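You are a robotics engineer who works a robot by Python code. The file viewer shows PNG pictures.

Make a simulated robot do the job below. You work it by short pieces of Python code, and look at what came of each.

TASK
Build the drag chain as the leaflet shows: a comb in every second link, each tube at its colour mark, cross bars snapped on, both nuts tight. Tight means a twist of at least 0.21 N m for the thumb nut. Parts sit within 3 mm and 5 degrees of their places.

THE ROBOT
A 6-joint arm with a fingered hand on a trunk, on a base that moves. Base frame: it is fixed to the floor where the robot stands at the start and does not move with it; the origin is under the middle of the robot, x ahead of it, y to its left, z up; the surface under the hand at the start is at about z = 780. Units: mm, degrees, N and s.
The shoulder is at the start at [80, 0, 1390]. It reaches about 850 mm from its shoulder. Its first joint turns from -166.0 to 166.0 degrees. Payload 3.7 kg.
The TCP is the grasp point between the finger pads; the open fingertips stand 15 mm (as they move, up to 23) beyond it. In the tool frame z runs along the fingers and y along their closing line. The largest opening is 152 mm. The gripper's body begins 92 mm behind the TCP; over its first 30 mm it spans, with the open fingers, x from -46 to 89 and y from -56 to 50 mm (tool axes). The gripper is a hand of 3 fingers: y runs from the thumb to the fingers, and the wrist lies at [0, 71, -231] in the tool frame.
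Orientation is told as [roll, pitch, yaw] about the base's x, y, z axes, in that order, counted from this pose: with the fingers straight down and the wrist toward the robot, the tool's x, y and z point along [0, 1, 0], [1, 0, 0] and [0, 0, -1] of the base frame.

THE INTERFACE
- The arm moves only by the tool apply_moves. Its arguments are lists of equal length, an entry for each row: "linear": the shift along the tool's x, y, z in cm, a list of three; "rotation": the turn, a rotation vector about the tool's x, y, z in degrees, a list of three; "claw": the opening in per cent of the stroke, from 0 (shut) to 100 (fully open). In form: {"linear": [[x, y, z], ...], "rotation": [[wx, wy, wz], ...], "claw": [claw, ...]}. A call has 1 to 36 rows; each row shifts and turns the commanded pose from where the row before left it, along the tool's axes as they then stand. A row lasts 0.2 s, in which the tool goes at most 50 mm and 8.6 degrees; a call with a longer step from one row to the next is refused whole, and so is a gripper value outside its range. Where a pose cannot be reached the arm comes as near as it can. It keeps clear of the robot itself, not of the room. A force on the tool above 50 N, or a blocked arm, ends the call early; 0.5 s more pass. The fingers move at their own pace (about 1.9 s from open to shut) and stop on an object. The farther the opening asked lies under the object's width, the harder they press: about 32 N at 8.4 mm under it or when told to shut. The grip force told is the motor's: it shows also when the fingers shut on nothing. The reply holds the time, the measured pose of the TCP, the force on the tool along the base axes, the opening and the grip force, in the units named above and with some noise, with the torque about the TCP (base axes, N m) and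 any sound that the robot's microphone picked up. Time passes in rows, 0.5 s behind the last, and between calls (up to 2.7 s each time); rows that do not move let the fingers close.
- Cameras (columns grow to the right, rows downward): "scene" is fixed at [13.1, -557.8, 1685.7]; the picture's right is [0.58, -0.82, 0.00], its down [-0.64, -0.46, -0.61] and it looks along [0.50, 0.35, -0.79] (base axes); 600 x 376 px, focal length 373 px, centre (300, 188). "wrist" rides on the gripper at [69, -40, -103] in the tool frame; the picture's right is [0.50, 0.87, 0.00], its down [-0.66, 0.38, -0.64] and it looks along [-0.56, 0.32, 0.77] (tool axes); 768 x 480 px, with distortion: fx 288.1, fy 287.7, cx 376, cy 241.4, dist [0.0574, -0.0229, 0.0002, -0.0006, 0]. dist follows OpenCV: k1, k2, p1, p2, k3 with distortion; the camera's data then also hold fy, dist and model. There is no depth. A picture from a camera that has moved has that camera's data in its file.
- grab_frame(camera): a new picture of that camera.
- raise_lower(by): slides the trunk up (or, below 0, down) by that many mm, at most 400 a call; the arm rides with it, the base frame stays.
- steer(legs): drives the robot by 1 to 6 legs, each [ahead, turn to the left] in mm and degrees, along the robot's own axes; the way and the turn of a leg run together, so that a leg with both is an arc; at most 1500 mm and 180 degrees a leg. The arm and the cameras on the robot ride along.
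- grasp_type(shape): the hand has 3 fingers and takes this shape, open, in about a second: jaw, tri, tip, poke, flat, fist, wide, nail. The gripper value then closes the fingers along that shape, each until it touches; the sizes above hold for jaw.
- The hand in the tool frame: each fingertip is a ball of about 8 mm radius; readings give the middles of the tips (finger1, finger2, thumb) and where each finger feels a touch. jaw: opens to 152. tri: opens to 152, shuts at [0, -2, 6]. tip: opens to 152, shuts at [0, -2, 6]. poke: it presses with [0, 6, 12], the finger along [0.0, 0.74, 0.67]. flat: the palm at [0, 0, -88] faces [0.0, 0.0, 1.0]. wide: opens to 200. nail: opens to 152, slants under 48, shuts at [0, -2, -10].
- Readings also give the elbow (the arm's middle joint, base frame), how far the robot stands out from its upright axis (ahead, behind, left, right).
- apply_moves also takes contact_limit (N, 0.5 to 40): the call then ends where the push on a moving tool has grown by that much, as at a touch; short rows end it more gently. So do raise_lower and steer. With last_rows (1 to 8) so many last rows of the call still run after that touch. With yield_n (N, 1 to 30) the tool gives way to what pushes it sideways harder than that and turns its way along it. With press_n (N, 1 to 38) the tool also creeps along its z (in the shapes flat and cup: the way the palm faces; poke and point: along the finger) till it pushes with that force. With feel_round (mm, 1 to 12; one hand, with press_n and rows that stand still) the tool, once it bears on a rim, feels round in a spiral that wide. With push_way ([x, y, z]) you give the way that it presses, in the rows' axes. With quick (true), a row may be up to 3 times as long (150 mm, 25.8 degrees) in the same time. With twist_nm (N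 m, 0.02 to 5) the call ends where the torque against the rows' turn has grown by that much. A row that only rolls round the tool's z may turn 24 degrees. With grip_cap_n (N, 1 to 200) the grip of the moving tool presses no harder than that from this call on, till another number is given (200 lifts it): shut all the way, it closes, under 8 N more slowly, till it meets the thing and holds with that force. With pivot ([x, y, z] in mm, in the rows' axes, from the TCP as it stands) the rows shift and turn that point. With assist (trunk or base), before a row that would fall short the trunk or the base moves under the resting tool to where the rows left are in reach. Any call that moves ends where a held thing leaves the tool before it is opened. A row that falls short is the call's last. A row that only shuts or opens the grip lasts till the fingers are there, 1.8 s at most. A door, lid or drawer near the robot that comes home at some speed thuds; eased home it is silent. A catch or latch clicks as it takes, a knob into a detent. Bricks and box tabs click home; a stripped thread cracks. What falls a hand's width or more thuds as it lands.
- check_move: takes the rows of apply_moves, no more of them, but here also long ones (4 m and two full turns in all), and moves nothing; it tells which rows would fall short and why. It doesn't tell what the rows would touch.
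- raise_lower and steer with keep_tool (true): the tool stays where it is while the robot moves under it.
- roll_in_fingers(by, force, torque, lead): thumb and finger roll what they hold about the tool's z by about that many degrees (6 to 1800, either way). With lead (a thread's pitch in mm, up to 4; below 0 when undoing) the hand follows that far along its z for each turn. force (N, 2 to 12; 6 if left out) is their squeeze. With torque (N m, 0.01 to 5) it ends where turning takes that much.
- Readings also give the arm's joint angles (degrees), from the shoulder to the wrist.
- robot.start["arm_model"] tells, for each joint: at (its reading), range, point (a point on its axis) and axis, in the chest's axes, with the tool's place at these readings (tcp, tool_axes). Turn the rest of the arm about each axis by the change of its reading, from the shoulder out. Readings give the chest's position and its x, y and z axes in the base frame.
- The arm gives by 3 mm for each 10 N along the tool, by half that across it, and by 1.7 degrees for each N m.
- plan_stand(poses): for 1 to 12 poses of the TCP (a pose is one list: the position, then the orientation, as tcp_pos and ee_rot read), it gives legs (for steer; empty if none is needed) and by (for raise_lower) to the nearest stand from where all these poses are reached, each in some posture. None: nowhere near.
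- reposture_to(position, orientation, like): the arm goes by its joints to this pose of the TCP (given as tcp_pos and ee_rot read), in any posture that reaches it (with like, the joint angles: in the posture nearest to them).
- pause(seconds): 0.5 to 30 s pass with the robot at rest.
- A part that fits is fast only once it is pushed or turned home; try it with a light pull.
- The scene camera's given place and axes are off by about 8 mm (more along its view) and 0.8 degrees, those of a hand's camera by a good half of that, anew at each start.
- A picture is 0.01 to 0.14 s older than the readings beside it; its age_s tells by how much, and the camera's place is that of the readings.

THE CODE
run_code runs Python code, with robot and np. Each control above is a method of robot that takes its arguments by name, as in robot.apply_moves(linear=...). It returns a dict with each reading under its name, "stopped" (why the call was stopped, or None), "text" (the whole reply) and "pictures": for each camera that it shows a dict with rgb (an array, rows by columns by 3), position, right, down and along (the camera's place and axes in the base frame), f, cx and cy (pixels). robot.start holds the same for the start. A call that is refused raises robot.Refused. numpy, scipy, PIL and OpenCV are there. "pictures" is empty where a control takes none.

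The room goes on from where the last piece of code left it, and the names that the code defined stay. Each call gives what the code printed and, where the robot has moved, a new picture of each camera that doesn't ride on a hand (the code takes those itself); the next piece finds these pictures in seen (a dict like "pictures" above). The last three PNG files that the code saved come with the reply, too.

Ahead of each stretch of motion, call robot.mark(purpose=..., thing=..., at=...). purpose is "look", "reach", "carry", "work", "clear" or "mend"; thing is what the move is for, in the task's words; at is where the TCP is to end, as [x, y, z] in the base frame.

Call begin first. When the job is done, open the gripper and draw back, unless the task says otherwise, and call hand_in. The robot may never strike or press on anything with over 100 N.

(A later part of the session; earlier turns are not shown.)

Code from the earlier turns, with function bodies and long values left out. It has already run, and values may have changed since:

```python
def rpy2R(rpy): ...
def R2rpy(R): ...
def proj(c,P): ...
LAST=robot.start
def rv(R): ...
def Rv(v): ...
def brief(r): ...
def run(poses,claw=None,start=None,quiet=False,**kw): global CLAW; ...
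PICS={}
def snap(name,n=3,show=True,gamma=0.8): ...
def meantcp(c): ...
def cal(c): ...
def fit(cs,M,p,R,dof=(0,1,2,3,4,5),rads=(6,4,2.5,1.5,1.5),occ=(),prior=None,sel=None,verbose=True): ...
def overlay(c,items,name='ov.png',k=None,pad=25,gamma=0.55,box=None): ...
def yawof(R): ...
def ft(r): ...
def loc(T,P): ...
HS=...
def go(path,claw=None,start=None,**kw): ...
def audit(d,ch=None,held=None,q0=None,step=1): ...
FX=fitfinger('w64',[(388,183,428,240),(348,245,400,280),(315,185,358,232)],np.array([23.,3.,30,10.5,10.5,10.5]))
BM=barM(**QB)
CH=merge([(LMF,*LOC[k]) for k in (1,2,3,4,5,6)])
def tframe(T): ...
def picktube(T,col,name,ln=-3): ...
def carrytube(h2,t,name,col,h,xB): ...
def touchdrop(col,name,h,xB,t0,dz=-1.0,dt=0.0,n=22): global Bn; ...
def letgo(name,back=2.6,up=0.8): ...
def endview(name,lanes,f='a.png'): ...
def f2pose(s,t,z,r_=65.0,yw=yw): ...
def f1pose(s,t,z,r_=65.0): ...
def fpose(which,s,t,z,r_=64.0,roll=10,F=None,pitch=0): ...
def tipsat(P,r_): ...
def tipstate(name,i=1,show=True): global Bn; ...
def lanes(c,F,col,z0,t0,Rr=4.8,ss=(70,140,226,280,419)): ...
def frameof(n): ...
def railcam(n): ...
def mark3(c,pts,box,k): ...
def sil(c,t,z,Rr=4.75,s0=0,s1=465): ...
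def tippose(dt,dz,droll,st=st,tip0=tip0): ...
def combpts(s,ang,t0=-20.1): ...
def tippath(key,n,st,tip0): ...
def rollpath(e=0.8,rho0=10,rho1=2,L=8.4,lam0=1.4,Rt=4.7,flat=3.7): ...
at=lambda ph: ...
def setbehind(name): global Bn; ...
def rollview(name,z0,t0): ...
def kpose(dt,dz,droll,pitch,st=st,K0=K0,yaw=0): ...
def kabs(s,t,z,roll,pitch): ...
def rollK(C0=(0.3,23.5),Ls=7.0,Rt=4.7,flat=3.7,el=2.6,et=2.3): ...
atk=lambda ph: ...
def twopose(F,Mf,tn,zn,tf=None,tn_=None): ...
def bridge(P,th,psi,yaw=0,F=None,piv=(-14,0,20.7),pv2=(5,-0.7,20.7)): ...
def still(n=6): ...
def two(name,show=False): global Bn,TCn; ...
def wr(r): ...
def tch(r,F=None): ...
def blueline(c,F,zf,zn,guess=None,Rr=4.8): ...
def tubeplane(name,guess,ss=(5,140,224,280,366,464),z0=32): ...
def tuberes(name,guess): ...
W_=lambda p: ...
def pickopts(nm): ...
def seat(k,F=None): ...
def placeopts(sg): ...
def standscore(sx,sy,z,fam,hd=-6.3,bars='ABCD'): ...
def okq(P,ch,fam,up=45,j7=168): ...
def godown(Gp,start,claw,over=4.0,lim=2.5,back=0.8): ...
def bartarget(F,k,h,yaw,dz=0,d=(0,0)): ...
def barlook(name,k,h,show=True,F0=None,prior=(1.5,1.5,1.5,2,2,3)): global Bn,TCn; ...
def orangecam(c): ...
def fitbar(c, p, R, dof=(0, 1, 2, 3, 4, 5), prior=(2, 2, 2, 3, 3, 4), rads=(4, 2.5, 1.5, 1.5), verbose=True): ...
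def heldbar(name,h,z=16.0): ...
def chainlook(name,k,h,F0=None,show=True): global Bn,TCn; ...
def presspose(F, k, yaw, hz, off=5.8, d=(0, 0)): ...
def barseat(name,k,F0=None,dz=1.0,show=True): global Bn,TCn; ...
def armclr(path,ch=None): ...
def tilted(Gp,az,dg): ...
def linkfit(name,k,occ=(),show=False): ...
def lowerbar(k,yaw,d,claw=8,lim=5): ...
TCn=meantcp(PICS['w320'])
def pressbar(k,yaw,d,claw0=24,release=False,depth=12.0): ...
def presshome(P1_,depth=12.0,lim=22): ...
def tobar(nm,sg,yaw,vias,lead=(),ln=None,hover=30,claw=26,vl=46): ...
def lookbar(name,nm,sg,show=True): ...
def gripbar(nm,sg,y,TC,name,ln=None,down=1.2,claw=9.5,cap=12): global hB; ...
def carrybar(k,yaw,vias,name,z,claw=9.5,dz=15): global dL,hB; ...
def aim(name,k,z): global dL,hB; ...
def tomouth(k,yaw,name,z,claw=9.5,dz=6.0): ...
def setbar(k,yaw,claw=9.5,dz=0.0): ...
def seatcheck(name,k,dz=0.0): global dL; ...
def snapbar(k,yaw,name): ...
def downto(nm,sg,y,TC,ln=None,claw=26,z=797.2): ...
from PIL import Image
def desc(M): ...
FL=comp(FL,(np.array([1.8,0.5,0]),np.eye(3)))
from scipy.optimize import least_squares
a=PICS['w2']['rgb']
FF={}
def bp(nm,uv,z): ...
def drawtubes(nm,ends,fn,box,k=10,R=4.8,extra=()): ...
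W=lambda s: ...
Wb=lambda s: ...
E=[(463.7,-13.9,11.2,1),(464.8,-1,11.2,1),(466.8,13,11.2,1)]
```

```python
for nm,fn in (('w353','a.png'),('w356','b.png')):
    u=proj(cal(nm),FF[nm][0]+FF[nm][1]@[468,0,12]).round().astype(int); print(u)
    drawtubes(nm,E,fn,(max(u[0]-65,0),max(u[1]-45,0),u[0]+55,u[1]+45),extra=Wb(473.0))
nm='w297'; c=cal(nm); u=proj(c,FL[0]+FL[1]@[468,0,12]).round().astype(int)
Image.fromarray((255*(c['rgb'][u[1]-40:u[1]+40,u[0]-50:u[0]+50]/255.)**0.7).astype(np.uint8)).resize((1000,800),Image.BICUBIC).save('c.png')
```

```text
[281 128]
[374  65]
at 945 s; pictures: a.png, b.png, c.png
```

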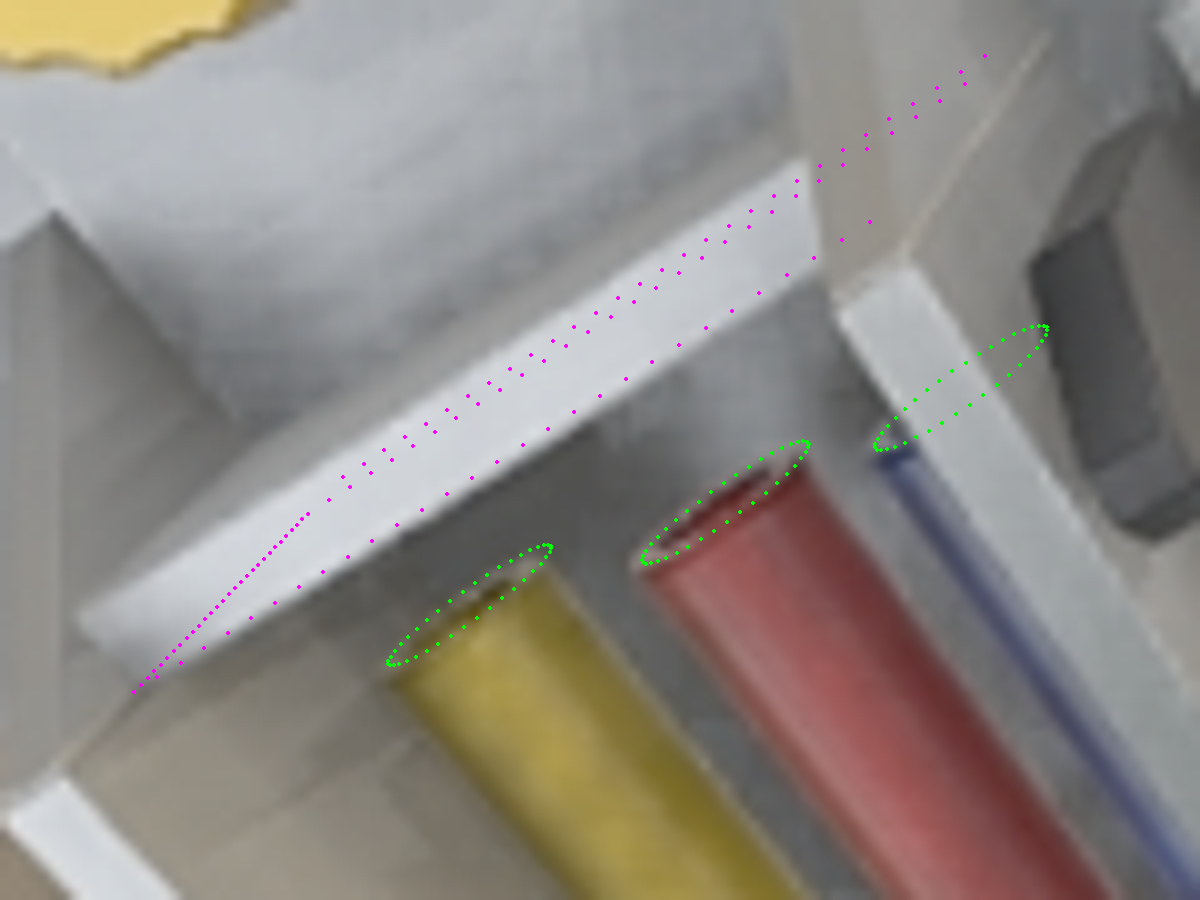

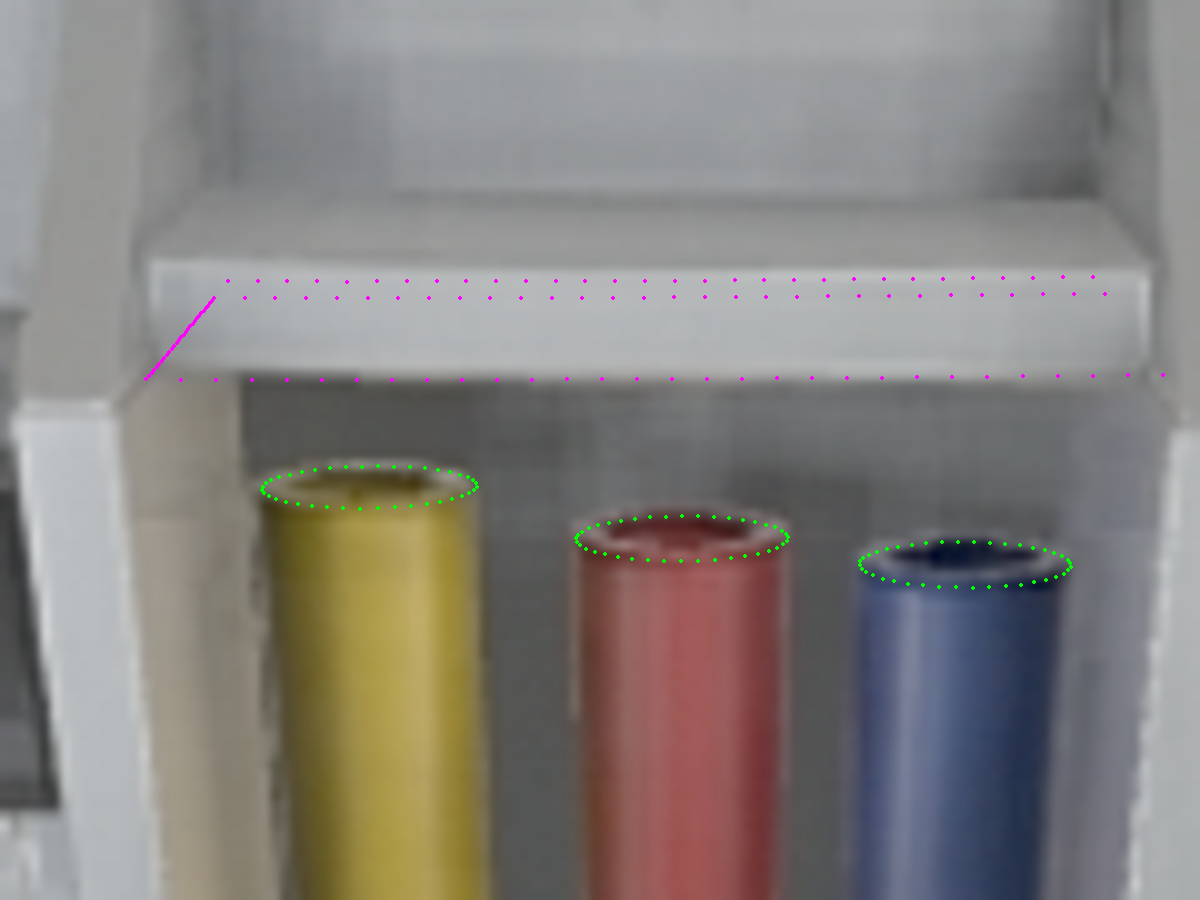

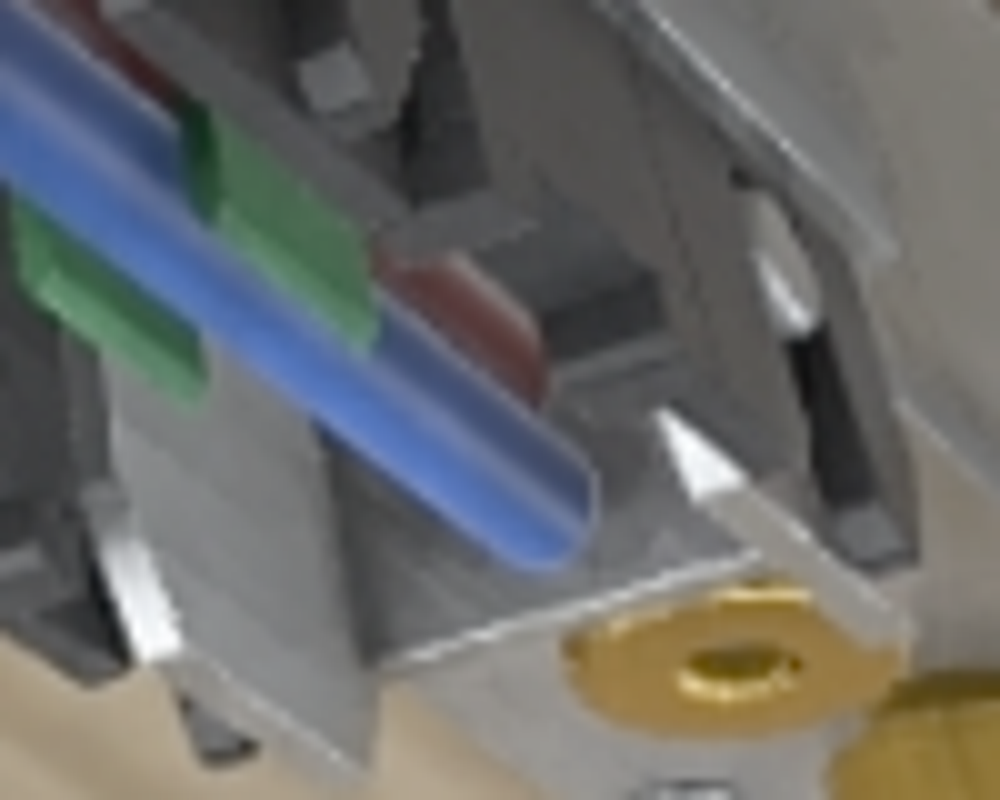

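```python
import types
fs=[k for k,v in globals().items() if isinstance(v,types.FunctionType) and v.__code__.co_filename.startswith('code')]
print(fs)
print(HS.shape); print(HS.round(0)[:60])
```

```text
['W', 'rpy2R', 'R2rpy', 'camK', 'camR', 'proj', 'ray', 'hit', 'tri', 'ortho', 'crop', 'grab', 'rodr', 'fk', 'ik', 'margin', 'lf', 'ikall', 'pl', 'wrap', 'sub1', 'aik', 'rngs', 'simcam', 'quality', 'search', 'upd', 'cur', 'chest', 'toC', 'frC', 'iks', 'rv', 'Rv', 'resample', 'lin', 'jlin', 'rows', 'brief', 'run', 'chk', 'clr_leaf', 'snap', 'camtcp', 'handmask', 'planewarp', 'pmatch', 'meantcp', 'mkcam', 'cal', 'toolcam', 'BA', 'cp', 'dirv', 'linkgrasp', 'seat', 'mkch', 'good', 'zrange', 'zr', 'onplane', 'prism', 'rect', 'outline', 'across', 'slotend', 'pinend', 'linkmodel', 'tealmask', 'findedges', 'fit', 'overlay', 'Rz', 'disc', 'yawof', 'grasp_from', 'seg', 'wallgrasp', 'feas', 'smooth', 'ft', 'inhand', 'rel', 'comp', 'inv', 'bracket0', 'k8', 'k2', 'seatpose', 'loc', 'k7', 'railmodel', 'target', 'measure', 'down', 'tilt', 'zrng', 'curq', 'jpath', 'rounded', 'report', 'close', 'pick', 'merge', 'chainmodel', 'insert', 'pinerr', 'align', 'lower', 'soft', 'release', 'jspline', 'qmid', 'vrodr', 'vfk', 'leafdist', 'nearq', 'transfer', 'go', 'prevlink', 'plan4', 'refit_mount', 'k5', 'base', 'drive', 'letgo', 'trunk', 'shapefit', 'kmodel', 'kk', 'xwall', 'wimg', 'wp', 'sym', 'fj', 'xgrasp', 'armclear', 'pitchit', 'Kpose', 'spl', 'audit', 'way2', 'studmodel', 'pinring', 'W_', 'kerr', 'nutmodel', 'zof', 'npose', 'nutmeasure', 'nutk', 'nutk2', 'crankpose', 'crank', 'knurl', 'zpose', 'turnrows', 'pressturn', 'swingback', 'sidestroke', 'sideback', 'creep', 'ring', 'nutfix', 'rectnut', 'stroke', 'kphase', 'views', 'cut', 'sheet', 'combM', 'combE', 'pfit', 'ovim', 'teal', 'fdirs', 'fitfinger',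 'fsd', 'fingersd', 'combgrip', 'gpose', 'hpts', 'flat', 'nearM', 'combmeas', 'selL', 'seated', 'arcpath', 'grabcomb', 'sink', 'full', 'cmask', 'tubeM', 'tubeedges', 'tubepts', 'fittube', 'k2_', 'barE', 'barM', 'barguess', '_leaf1', 'clr', 'drawleaf', 'lcorn', 'lean', 'zset', 'k4', 'bgrip', 'simdrive', 'gpose2', 'viapath', 'armleaf', 'under', 'tframe', 'tgrip', 'tubenow', 'tgrip2', 'tubeinhand', 'tubetarget', 'hfromB', 'tubestate', 'picktube', 'carrytube', 'touchdrop', 'endview', 'f2pose', 'f1pose', 'fpose', 'tipsat', 'tipstate', 'lanes', 'frameof', 'railcam', 'mark3', 'sil', 'tippose', 'combpts', 'tippath', 'rollpath', 'at', 'setbehind', 'rollview', 'kpose', 'kabs', 'rollK', 'atk', 'twopose', 'bridge', 'still', 'two', 'wr', 'tch', 'blueline', 'tubeplane', 'tuberes', 'pickopts', 'placeopts', 'okq', 'standscore', 'godown', 'bartarget', 'barlook', 'orangecam', 'fitbar', 'heldbar', 'chainlook', 'presspose', 'barseat', 'armclr', 'tilted', 'linkfit', 'lowerbar', 'pressbar', 'presshome', 'tobar', 'lookbar', 'downto', 'gripbar', 'carrybar', 'aim', 'tomouth', 'setbar', 'seatcheck', 'snapbar', 'desc', 'bp', 'drawtubes', 'Wb']
(10, 4)
[[  28.   16.    6.   12.]
 [ -28.   16.    6.   12.]
 [   0.  -32.    6.   12.]
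 [  52.   30.  -48.   16.]
 [ -52.   30.  -48.   16.]
 [   0.  -60.  -48.   16.]
 [  75.  -43. -105.   32.]
 [   0.    0. -120.   55.]
 [   0.   30. -170.   55.]
 [   0.   71. -231.   60.]]
at 945 s; pictures: none, as the robot has not moved
```

```python
seenk=set()
for nm,c in PICS.items():
    if 'fingertips' in c:
        f=np.array(c['fingertips']); r_=np.hypot(f[:,0],f[:,1]).mean()
        if r_>33 and round(r_/3) not in seenk: seenk.add(round(r_/3)); print(nm,f.round(1).tolist())
```

```text
w1 [[72.6, 41.8, 6.2], [-72.6, 41.5, 6.2], [0.6, -84.7, 5.8]]
w3 [[56.4, 33.5, 6.4], [-56.5, 33.4, 6.1], [0.4, -64.5, 6.4]]
w5 [[48.3, 27.5, 5.9], [-47.0, 26.9, 6.1], [-0.4, -56.0, 6.0]]
w66 [[29.1, 16.8, 5.6], [-30.3, 18.5, 6.0], [-0.1, -46.3, 5.8]]
w277 [[54.9, 32.0, 6.5], [-55.4, 32.3, 5.7], [0.5, -63.7, 6.5]]
w278 [[58.6, 34.1, 6.8], [-59.6, 33.7, 6.3], [0.6, -69.5, 5.4]]
w295 [[71.2, 40.8, 5.1], [-71.0, 40.2, 5.8], [-0.2, -82.2, 6.0]]
at 945 s; pictures: none, as the robot has not moved
```

```python
for nm in ['w277','w278','w279','w280','w281','w282','w283','w284','w285','w286','w287','w288','w289','w290']:
    if nm in PICS:
        TC_=PICS[nm]['tcp']; print(nm,R2rpy(TC_[1]).round(),[loc(FL,TC_[0]+TC_[1]@np.array(p))[0].round().tolist() for p in PICS[nm]['fingertips']])
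print(FX)
for nm,fn in (('w278','a.png'),('w3','b.png')):
    Image.fromarray((255*(PICS[nm]['rgb']/255.)**0.8).astype(np.uint8)).resize((1536,960),Image.BICUBIC).save(fn)
```

```text
w277 [-0. -0. 24.] [[120.0, 10.0, 54.0], [215.0, 66.0, 55.0], [215.0, -45.0, 54.0]]
w278 [  5.  -9. -37.] [[124.0, 69.0, 56.0], [227.0, 11.0, 46.0], [123.0, -48.0, 37.0]]
w279 [  5.  -9. -36.] [[124.0, 72.0, 37.0], [227.0, 15.0, 27.0], [123.0, -45.0, 18.0]]
w280 [  5.  -9. -36.] [[122.0, 68.0, 37.0], [226.0, 11.0, 27.0], [122.0, -49.0, 17.0]]
w281 [ -5.   9. -37.] [[124.0, 62.0, 24.0], [227.0, 5.0, 35.0], [122.0, -54.0, 46.0]]
w282 [ -5.   8. -37.] [[124.0, 59.0, 33.0], [227.0, 2.0, 43.0], [122.0, -58.0, 54.0]]
w283 [ -5.   9. -37.] [[123.0, 50.0, 35.0], [226.0, -7.0, 45.0], [121.0, -66.0, 56.0]]
w284 [  5.  -9. -36.] [[124.0, 70.0, 36.0], [227.0, 13.0, 27.0], [123.0, -47.0, 17.0]]
w285 [  5.  -9. -36.] [[124.0, 68.0, 36.0], [226.0, 11.0, 27.0], [123.0, -49.0, 17.0]]
w286 [  1.  -2. -36.] [[124.0, 66.0, 43.0], [227.0, 8.0, 42.0], [124.0, -53.0, 40.0]]
w287 [  5.  -9. -36.] [[122.0, 70.0, 36.0], [225.0, 12.0, 27.0], [121.0, -47.0, 17.0]]
w288 [ -5.   9. -36.] [[123.0, 62.0, 24.0], [225.0, 4.0, 34.0], [122.0, -55.0, 46.0]]
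w289 [ -5.   9. -36.] [[123.0, 61.0, 31.0], [226.0, 4.0, 41.0], [123.0, -55.0, 53.0]]
w290 [  3.  41. -42.] [[137.0, 76.0, 46.0], [230.0, 4.0, 42.0], [137.0, -22.0, 113.0]]
[19.61657716  9.06435482 48.38349228  9.92931713 10.26551198  5.97241737
 -0.02160923  0.49259268]
at 945 s; pictures: a.png, b.png
```

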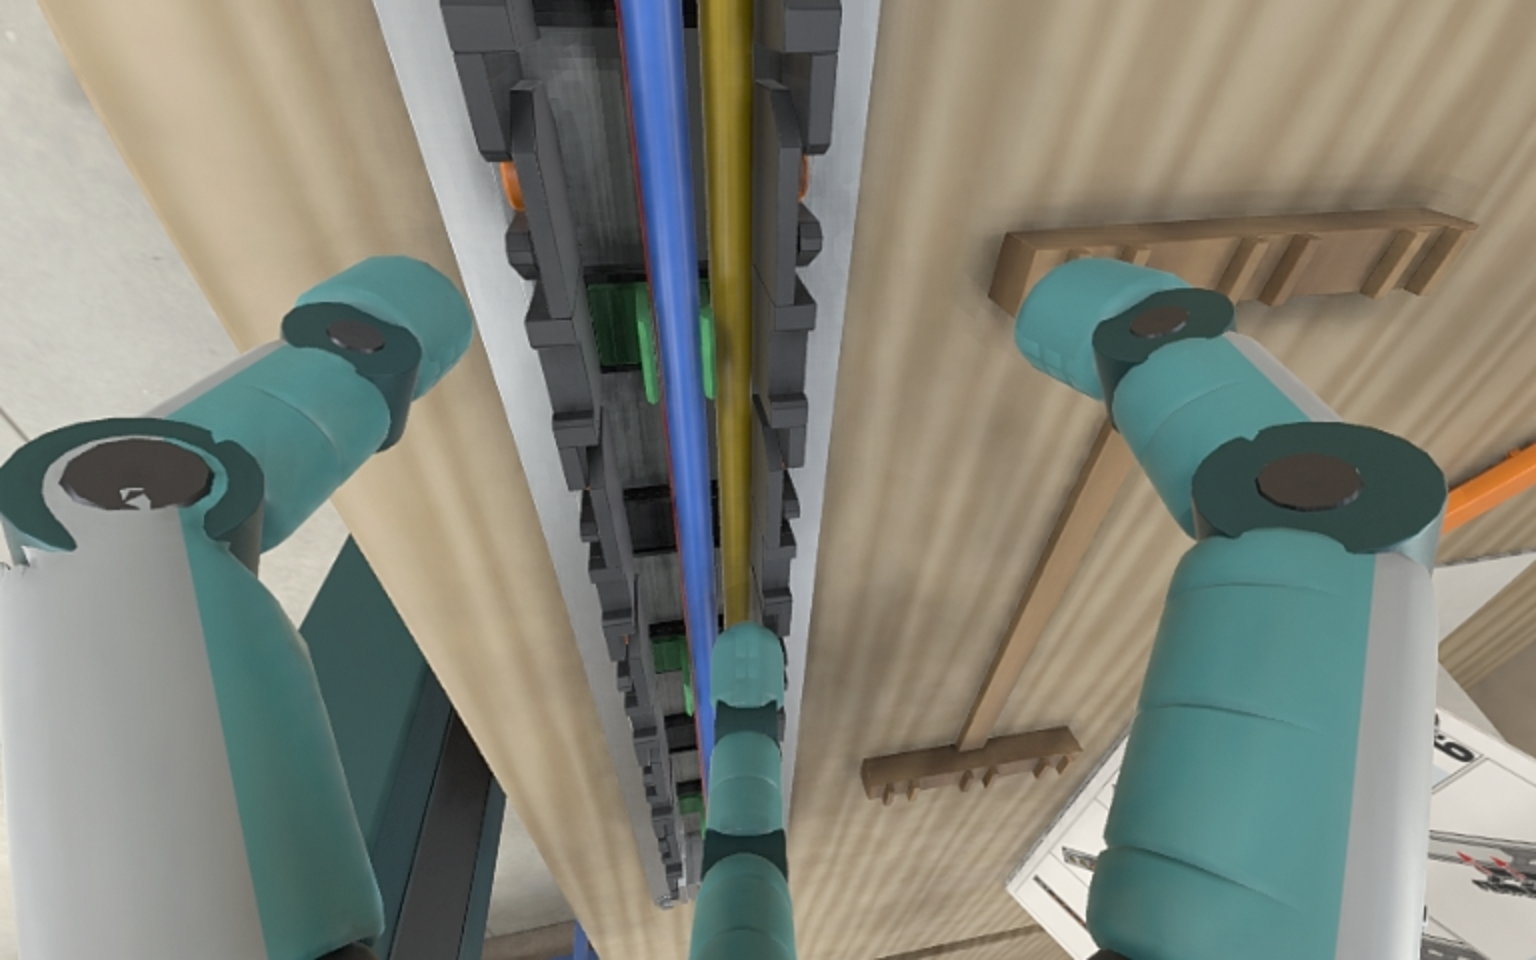

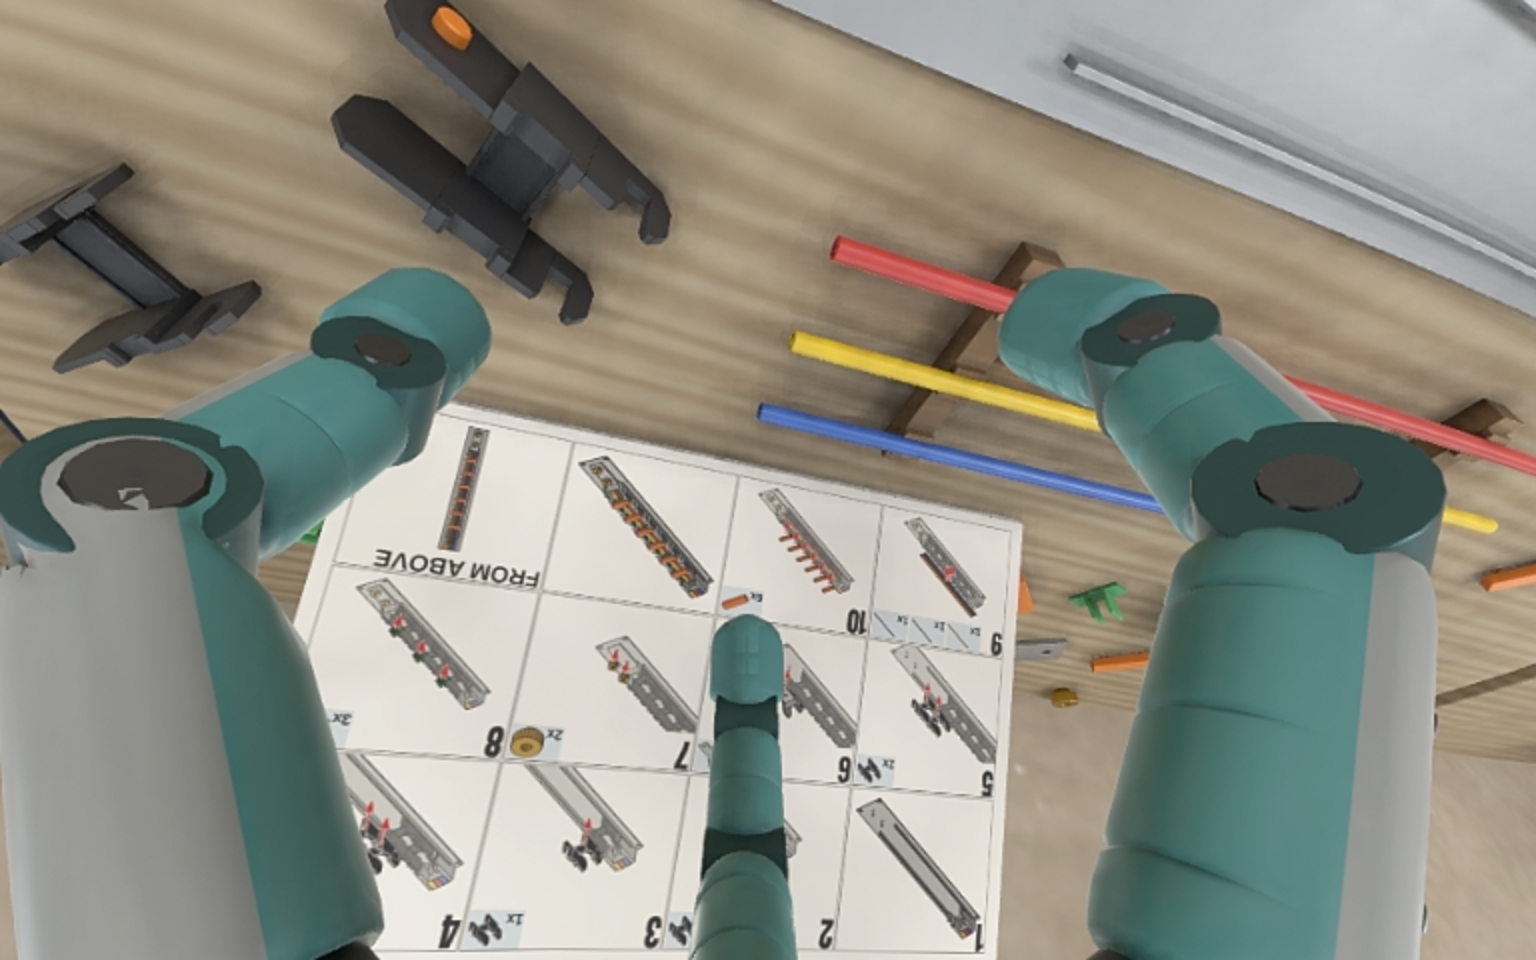

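```python
Bn=FF['w356']; BF=Bn
def cfpose(s,t,z,r_=64.0,F=None):
    F=F or Bn; R=rpy2R([0,0,yawof(F[1])-120]); return F[0]+F[1]@[s,t,z]-R@np.array([-0.866*r_,0.5*r_,6.3]),R
Ph=cfpose(386,-7.5,52); Pd=cfpose(386,-7.5,23.4); print(tipsat(Ph,64),tipsat(Pd,64),loc(Bn,Pd[0]).round(1))
st=meantcp(PICS['w356'])
path=[(st[0]+(Ph[0]-st[0])*f_+[0,0,4*np.sin(np.pi*f_)],st[1]@Rv(rv(st[1].T@Ph[1])*f_)) for f_ in (0.08,0.3,0.55,0.8,0.95,1,1)]
audit(path+[Pd])
robot.mark(purpose='mend',thing='blue and red tube',at=Pd[0].round().tolist())
r=go(path,[36,48,60,70,73.5,73.5,73.5],start=st); ft(r)
def tiplook(name):
    global Bn,TCn
    snap(name,show=False); c=cal(name); TCn=meantcp(PICS[name]); Bn=fit(c,CH,Bn[0],Bn[1],dof=(0,1,2,5),rads=(6,4,2.5,1.5,1.5),occ=[(BM,*seat(k,Bn)) for k in range(1,7)],verbose=True); FF[name]=Bn
    print('tips',[loc(Bn,TCn[0]+TCn[1]@np.array(p))[0].round(1).tolist() for p in LAST['fingertips']])
    if LAST.get('touch'): print('touch',[None if p is None else loc(Bn,TCn[0]+TCn[1]@np.array(p))[0].round(1).tolist() for p in LAST['touch']])
    overlay(c,[(CH,*Bn)],'a.png',k=4,box=(250,70,500,380))
    u=proj(c,Bn[0]+Bn[1]@[466,0,12]).round().astype(int); drawtubes(name,E,'b.png',(max(u[0]-60,0),max(u[1]-35,0),u[0]+60,u[1]+35),extra=Wb(473.0))
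tiplook('w357')
```

```text
[[482.0, -63.0, 52.0], [386.0, -8.0, 52.0], [482.0, 48.0, 52.0]] [[482.0, -63.0, 23.0], [386.0, -8.0, 23.0], [482.0, 48.0, 23.0]] [[450.   -7.5  29.7]]
q min [ 89.   8.  87.  35. -89. 117.] max [ 90.  13. 102.  35. -81. 125.] jump 5.6 leaf 221.0 wall 564.0 low [833, 833, 831, 827, 824, 823, 823, 794]
time_s: 946.5 | tcp_pos: [408.5, -162.8, 842.5] | ee_rot: [0.0, 0.1, 144.1] | force: [0.3, -0.4, 0.1] | ft_torque: [-0.02, 0.01, 0.0] | opening: 108.2 | grasp_force: 0.2 | joint angles: [90.1, 13.3, 0.0, 92.6, 35.2, -85.9, 120.6] {"joints allow a turn about the tool's z of": [40.0, -50.0], 'stops so far': 1}
   err [-1.2 -1.6  1.8] [-0.06 -0.08  0.22]
  tips [[54.7, 32.3, 6.1], [-54.9, 32.0, 5.9], [-0.7, -64.3, 5.5]] touch None grip 0.2 open 108.2
fit n [1214] of [1436] rms 0.32 p [464.64 284.48 782.7 ] rpy [  0.     0.   -96.03] sd [0.15 0.22 0.15 0.03]
tips [[481.8, -63.8, 52.5], [387.0, -8.7, 52.7], [482.1, 47.6, 53.3]]
at 946 s; pictures: scene, a.png, b.png
```

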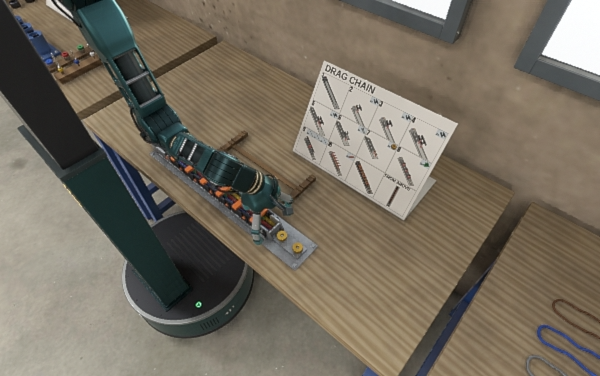

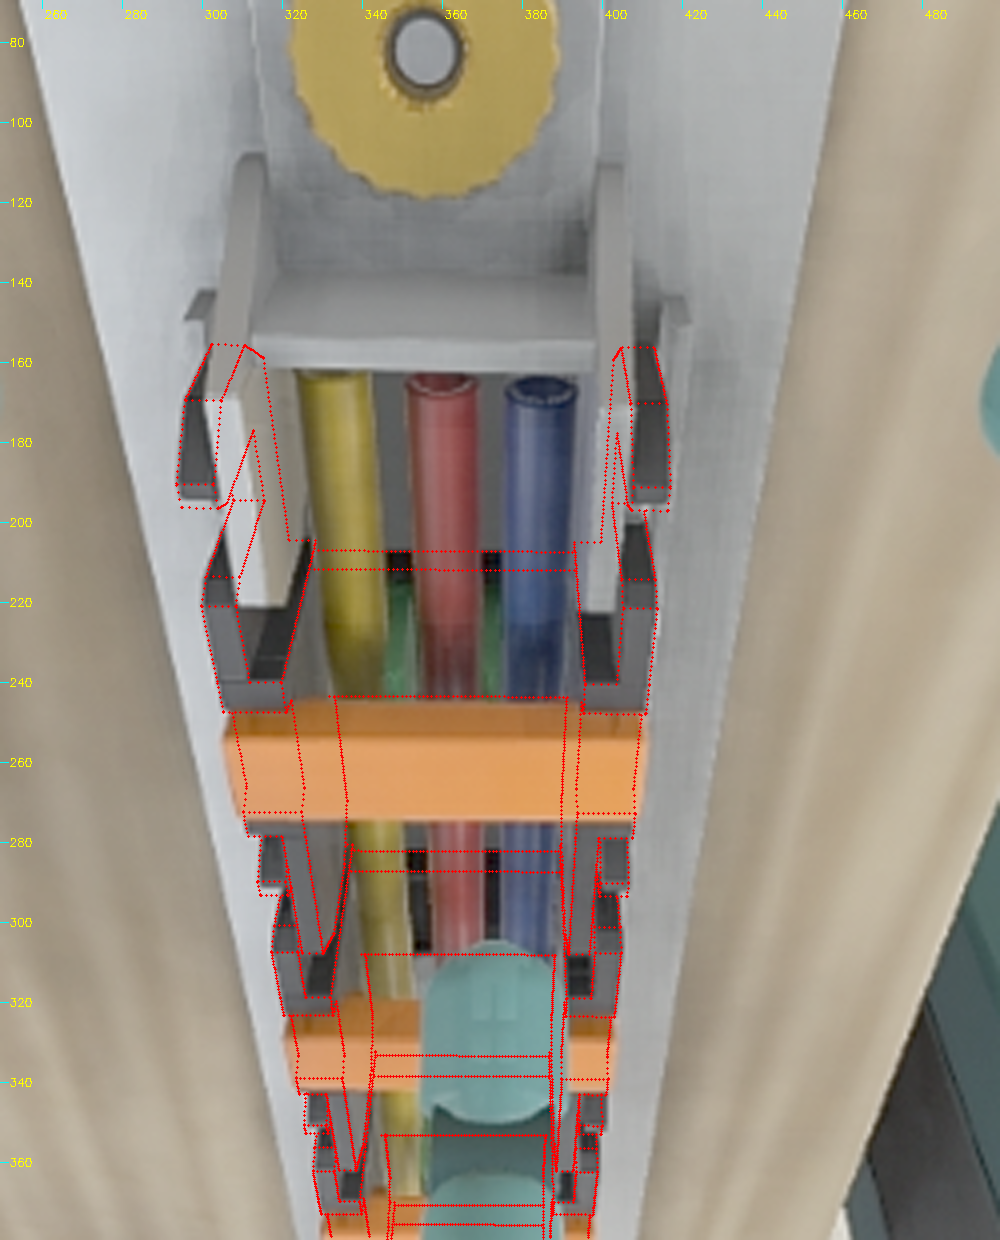

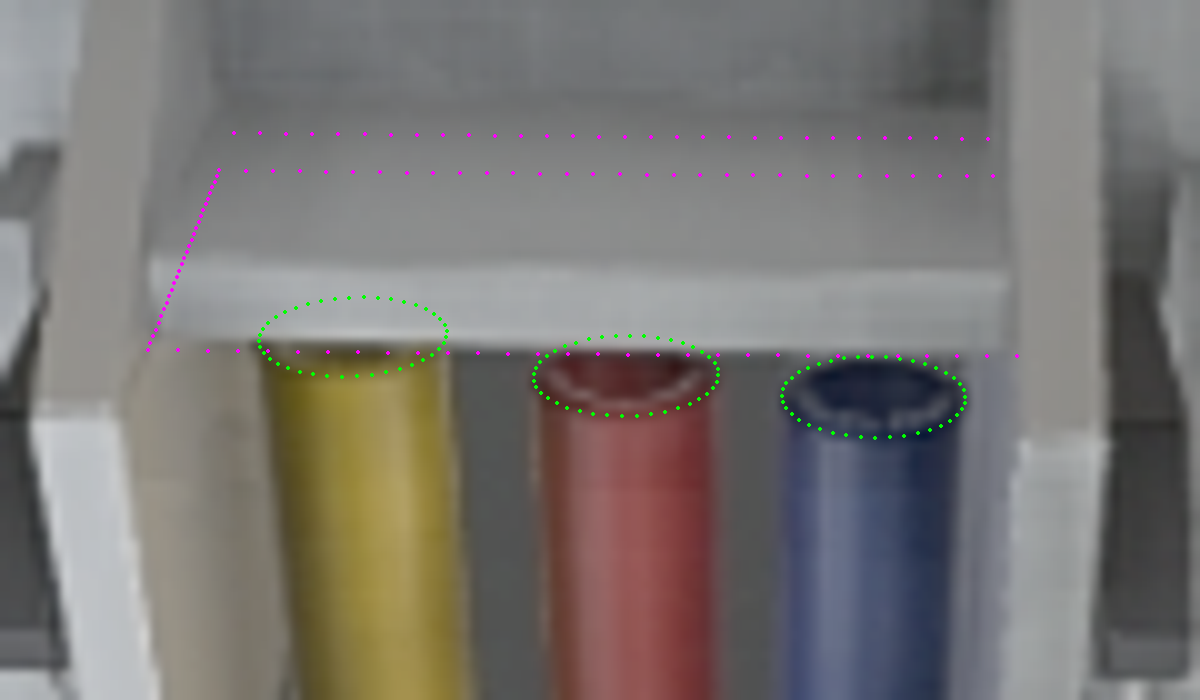

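```python
tipT=np.array([-54.9,32.0,6.1])
def cf(s,t,z): 
    R=rpy2R([0,0,yawof(Bn[1])-120]); return Bn[0]+Bn[1]@[s,t,z]-R@tipT,R
path=[cf(386.5,-7.8,50),cf(386,-7.2,44),cf(386,-7.2,37),cf(386,-7.2,31),cf(386,-7.2,27),cf(386,-7.2,24.8),cf(386,-7.2,23.6)]+[cf(386,-7.2,23.2)]*4
r=run(path,73.5,start=TCn,quiet=True); brief(r); ft(r); tiplook('w358')
```

```text
time_s: 948.7 | tcp_pos: [411.1, -162.3, 816.0] | ee_rot: [-0.1, -0.3, 144.0] | force: [-0.3, -1.1, 6.6] | ft_torque: [0.38, -0.08, 0.01] | opening: 108.5 | grasp_force: 0.0 | joint angles: [89.7, 13.1, 0.0, 87.1, 35.1, -81.3, 117.8] {'mean force': [-0.28, -0.29, 6.08], 'touch': [None, [-60.4, 30.1, 14.5], None], "joints allow a turn about the tool's z of": [40.0, -60.0], 'stops so far': 1}
  tips [[54.7, 32.3, 6.1], [-55.6, 31.5, 6.2], [-0.7, -64.3, 5.5]] touch [None, [-60.4, 30.1, 14.5], None] grip 0.0 open 108.5
fit n [1033] of [1256] rms 0.32 p [466.47 283.61 783.04] rpy [  0.     0.   -96.13] sd [0.13 0.24 0.1  0.03]
tips [[481.5, -62.0, 26.1], [386.3, -6.4, 26.3], [481.6, 49.3, 26.4]]
touch [None, [382.8, -2.8, 18.0], None]
at 949 s; pictures: scene, a.png, b.png
```

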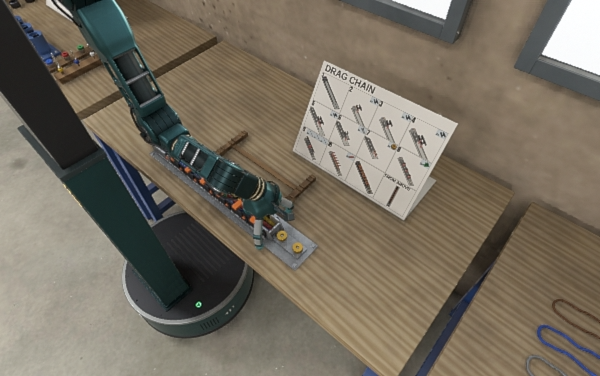

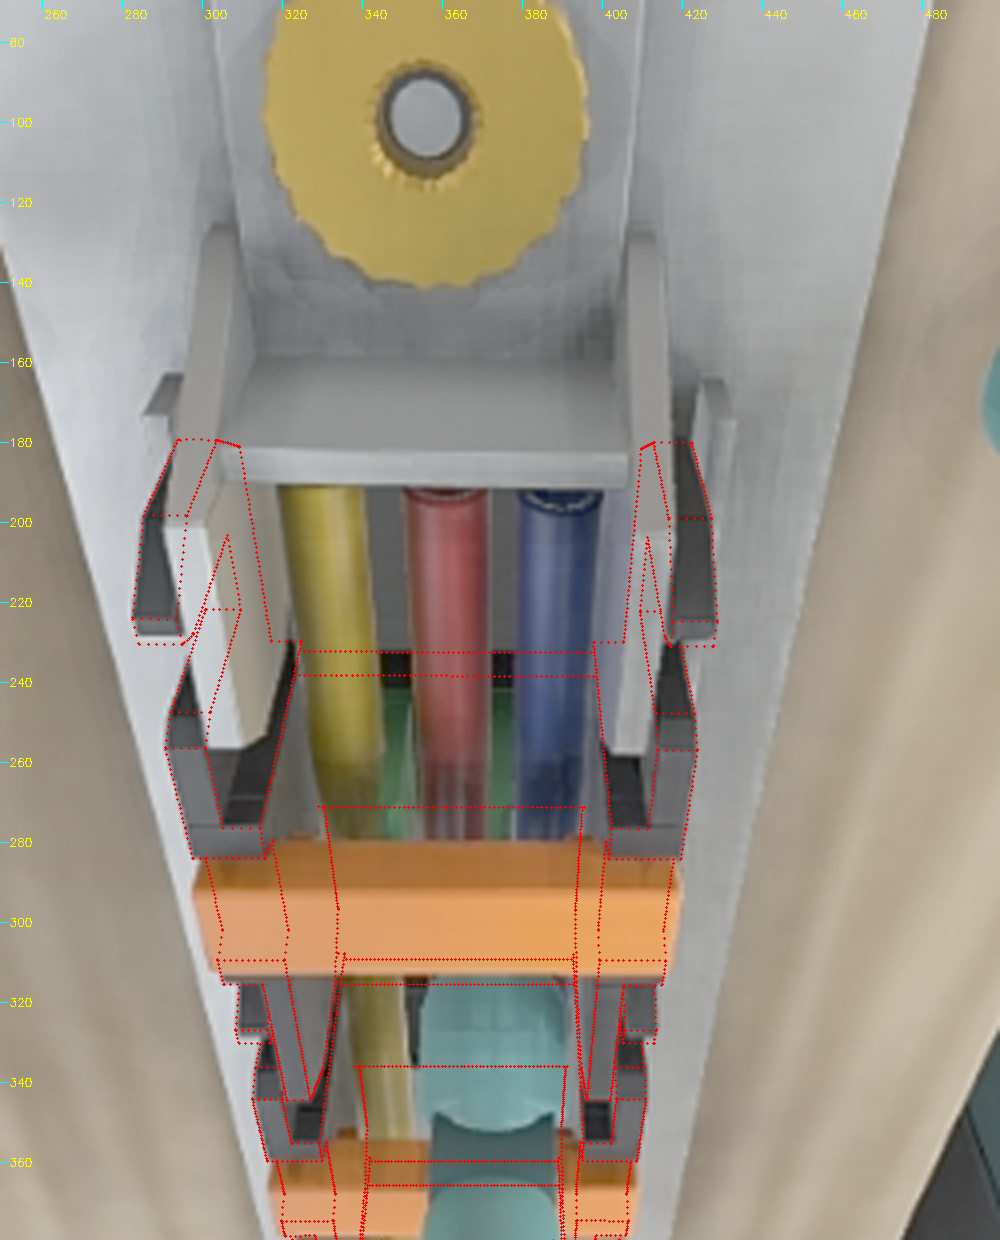

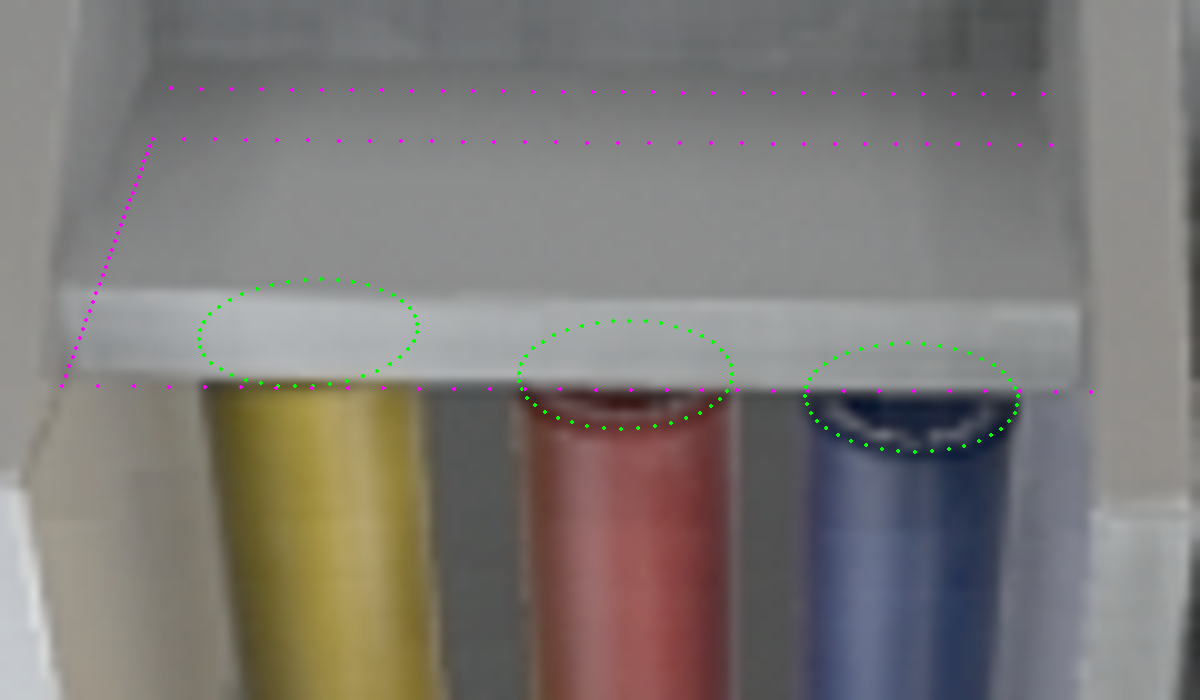

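```python
sv_=Bn[1][:,0]; tv_=Bn[1][:,1]; st=TCn
path=[(st[0]+sv_*a_+tv_*b_+np.array([0,0,z_]),st[1]) for a_,b_,z_ in ((0.2,-0.2,0.6),(1.0,-0.4,0.9),(2.0,-0.5,0.9),(2.8,-0.5,0.9),(3.0,-0.5,0.9),(3.0,-0.5,0.9),(3.0,-0.5,0.9))]
r=run(path,73.5,start=st,quiet=True); brief(r); ft(r); tiplook('w359')
```

```text
time_s: 950.5 | tcp_pos: [409.8, -165.0, 815.3] | ee_rot: [-0.1, -0.3, 143.9] | force: [1.8, 0.4, 4.4] | ft_torque: [0.3, -0.02, -0.03] | opening: 111.7 | grasp_force: 0.0 | joint angles: [89.8, 13.6, 0.0, 86.3, 35.2, -81.2, 117.6] {'mean force': [0.95, 0.33, 4.88], 'touch': [None, [-56.8, 37.1, 14.9], None], "joints allow a turn about the tool's z of": [40.0, -60.0], 'stops so far': 1}
  tips [[54.7, 32.3, 6.1], [-55.6, 31.5, 6.2], [-0.7, -64.3, 5.5]] touch [None, [-56.8, 37.1, 14.9], None] grip 0.0 open 111.7
fit n [990] of [1157] rms 0.31 p [466.23 284.24 782.35] rpy [  0.     0.   -96.19] sd [0.14 0.25 0.11 0.03]
tips [[483.9, -62.9, 25.8], [388.8, -7.1, 26.0], [484.2, 48.5, 26.0]]
touch [None, [384.9, -11.4, 17.3], None]
at 951 s; pictures: scene, a.png, b.png
```

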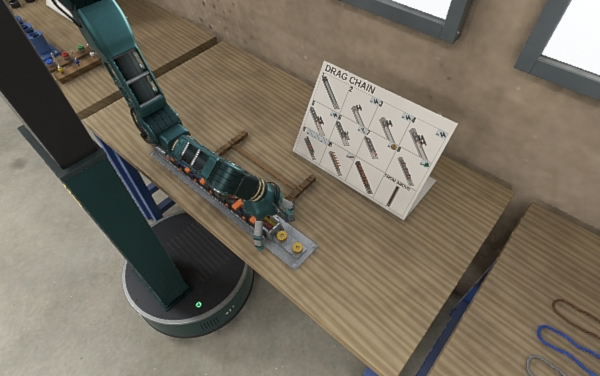

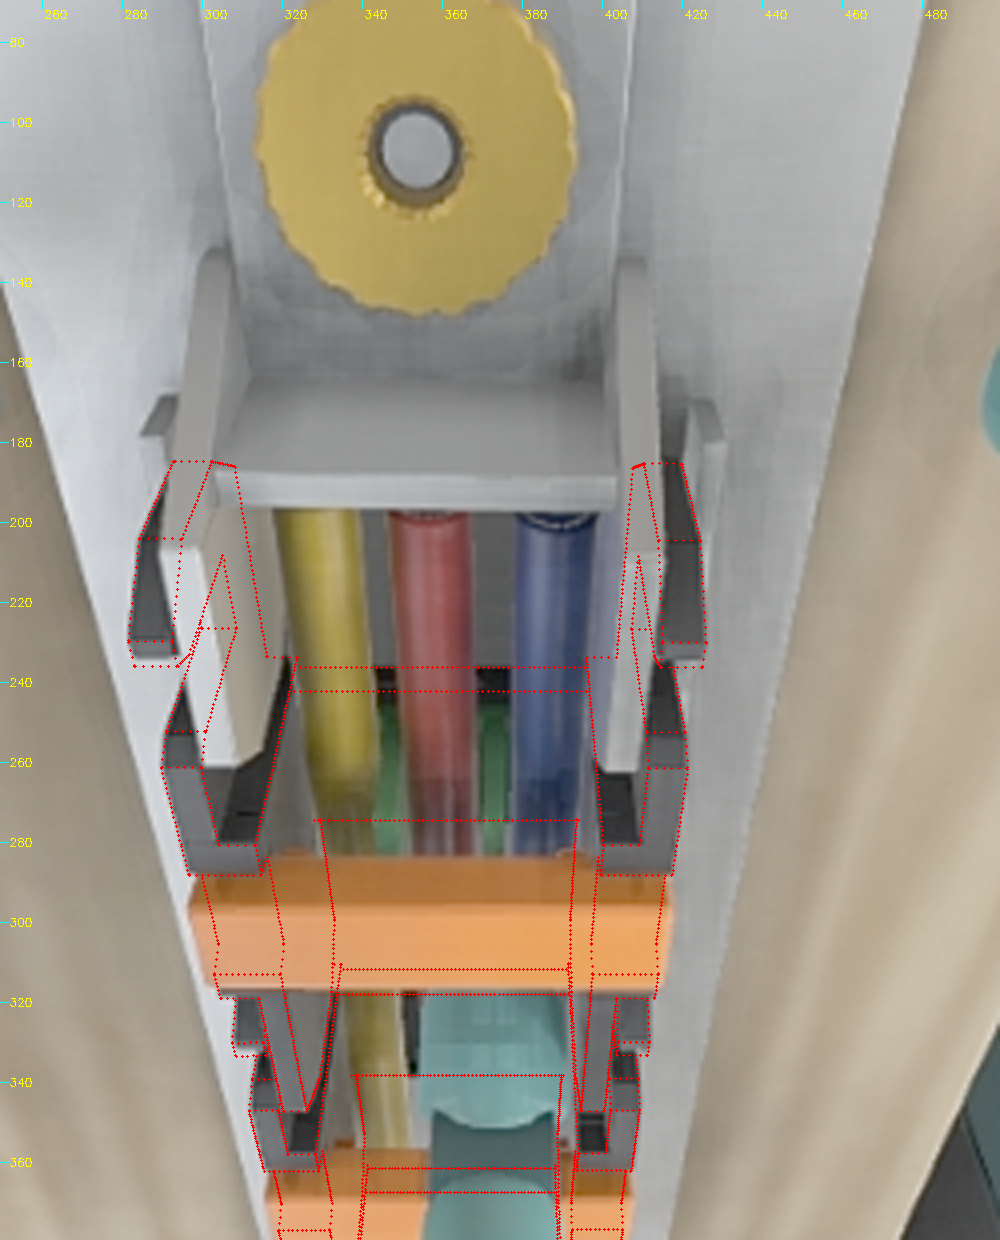

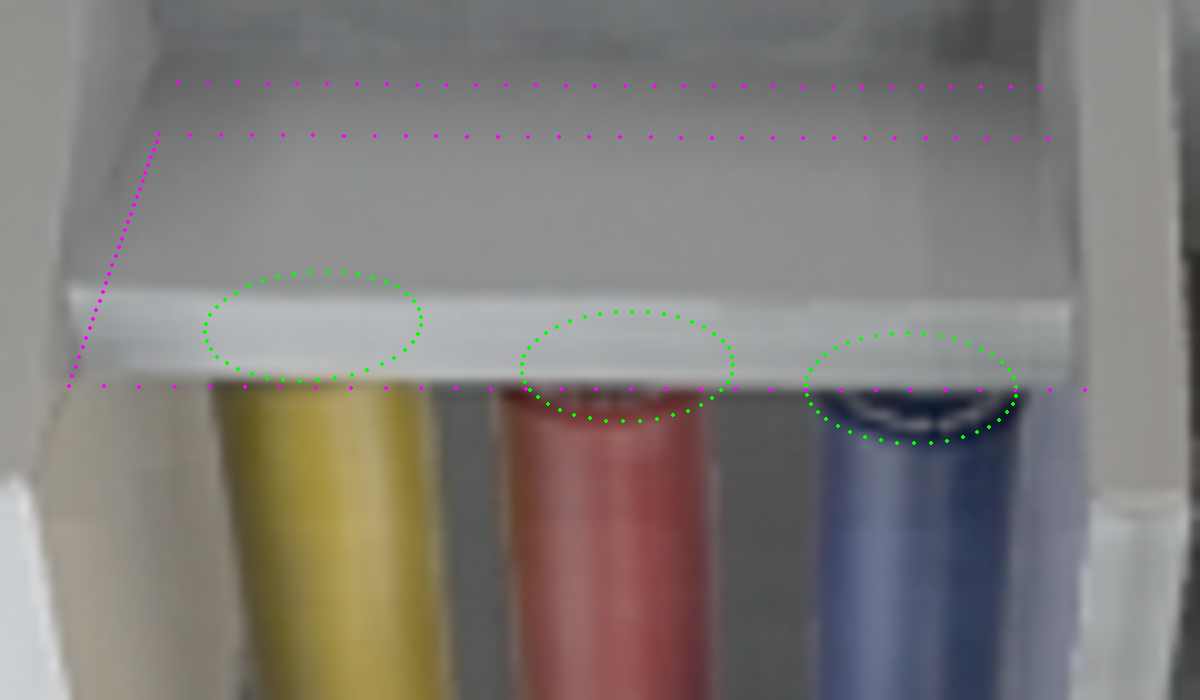

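```python
st=TCn
path=[(st[0]+sv_*a_,st[1]) for a_ in (0.6,1.4,2.1,2.5,2.5,2.5,2.5)]
r=run(path,73.5,start=st,quiet=True); brief(r); ft(r); tiplook('w360')
```

```text
time_s: 952.0 | tcp_pos: [410.8, -166.2, 814.8] | ee_rot: [0.0, -0.3, 144.0] | force: [-1.5, 1.7, 3.8] | ft_torque: [0.28, -0.04, 0.06] | opening: 111.8 | grasp_force: 0.0 | joint angles: [89.6, 13.9, 0.0, 85.9, 35.1, -81.0, 117.5] {'mean force': [-0.64, 1.27, 3.44], 'touch': [None, [-60.7, 33.6, 14.7], None], "joints allow a turn about the tool's z of": [40.0, -70.0], 'stops so far': 1}
  tips [[54.7, 32.3, 6.1], [-55.6, 31.5, 6.2], [-0.7, -64.3, 5.5]] touch [None, [-60.7, 33.6, 14.7], None] grip 0.0 open 111.8
fit n [985] of [1182] rms 0.32 p [466.4 283.8 782.4] rpy [  0.     0.   -96.19] sd [0.15 0.24 0.12 0.03]
tips [[486.0, -62.2, 26.0], [390.8, -6.6, 25.9], [486.1, 49.2, 26.2]]
touch [None, [385.3, -5.9, 17.4], None]
at 952 s; pictures: scene, a.png, b.png
```

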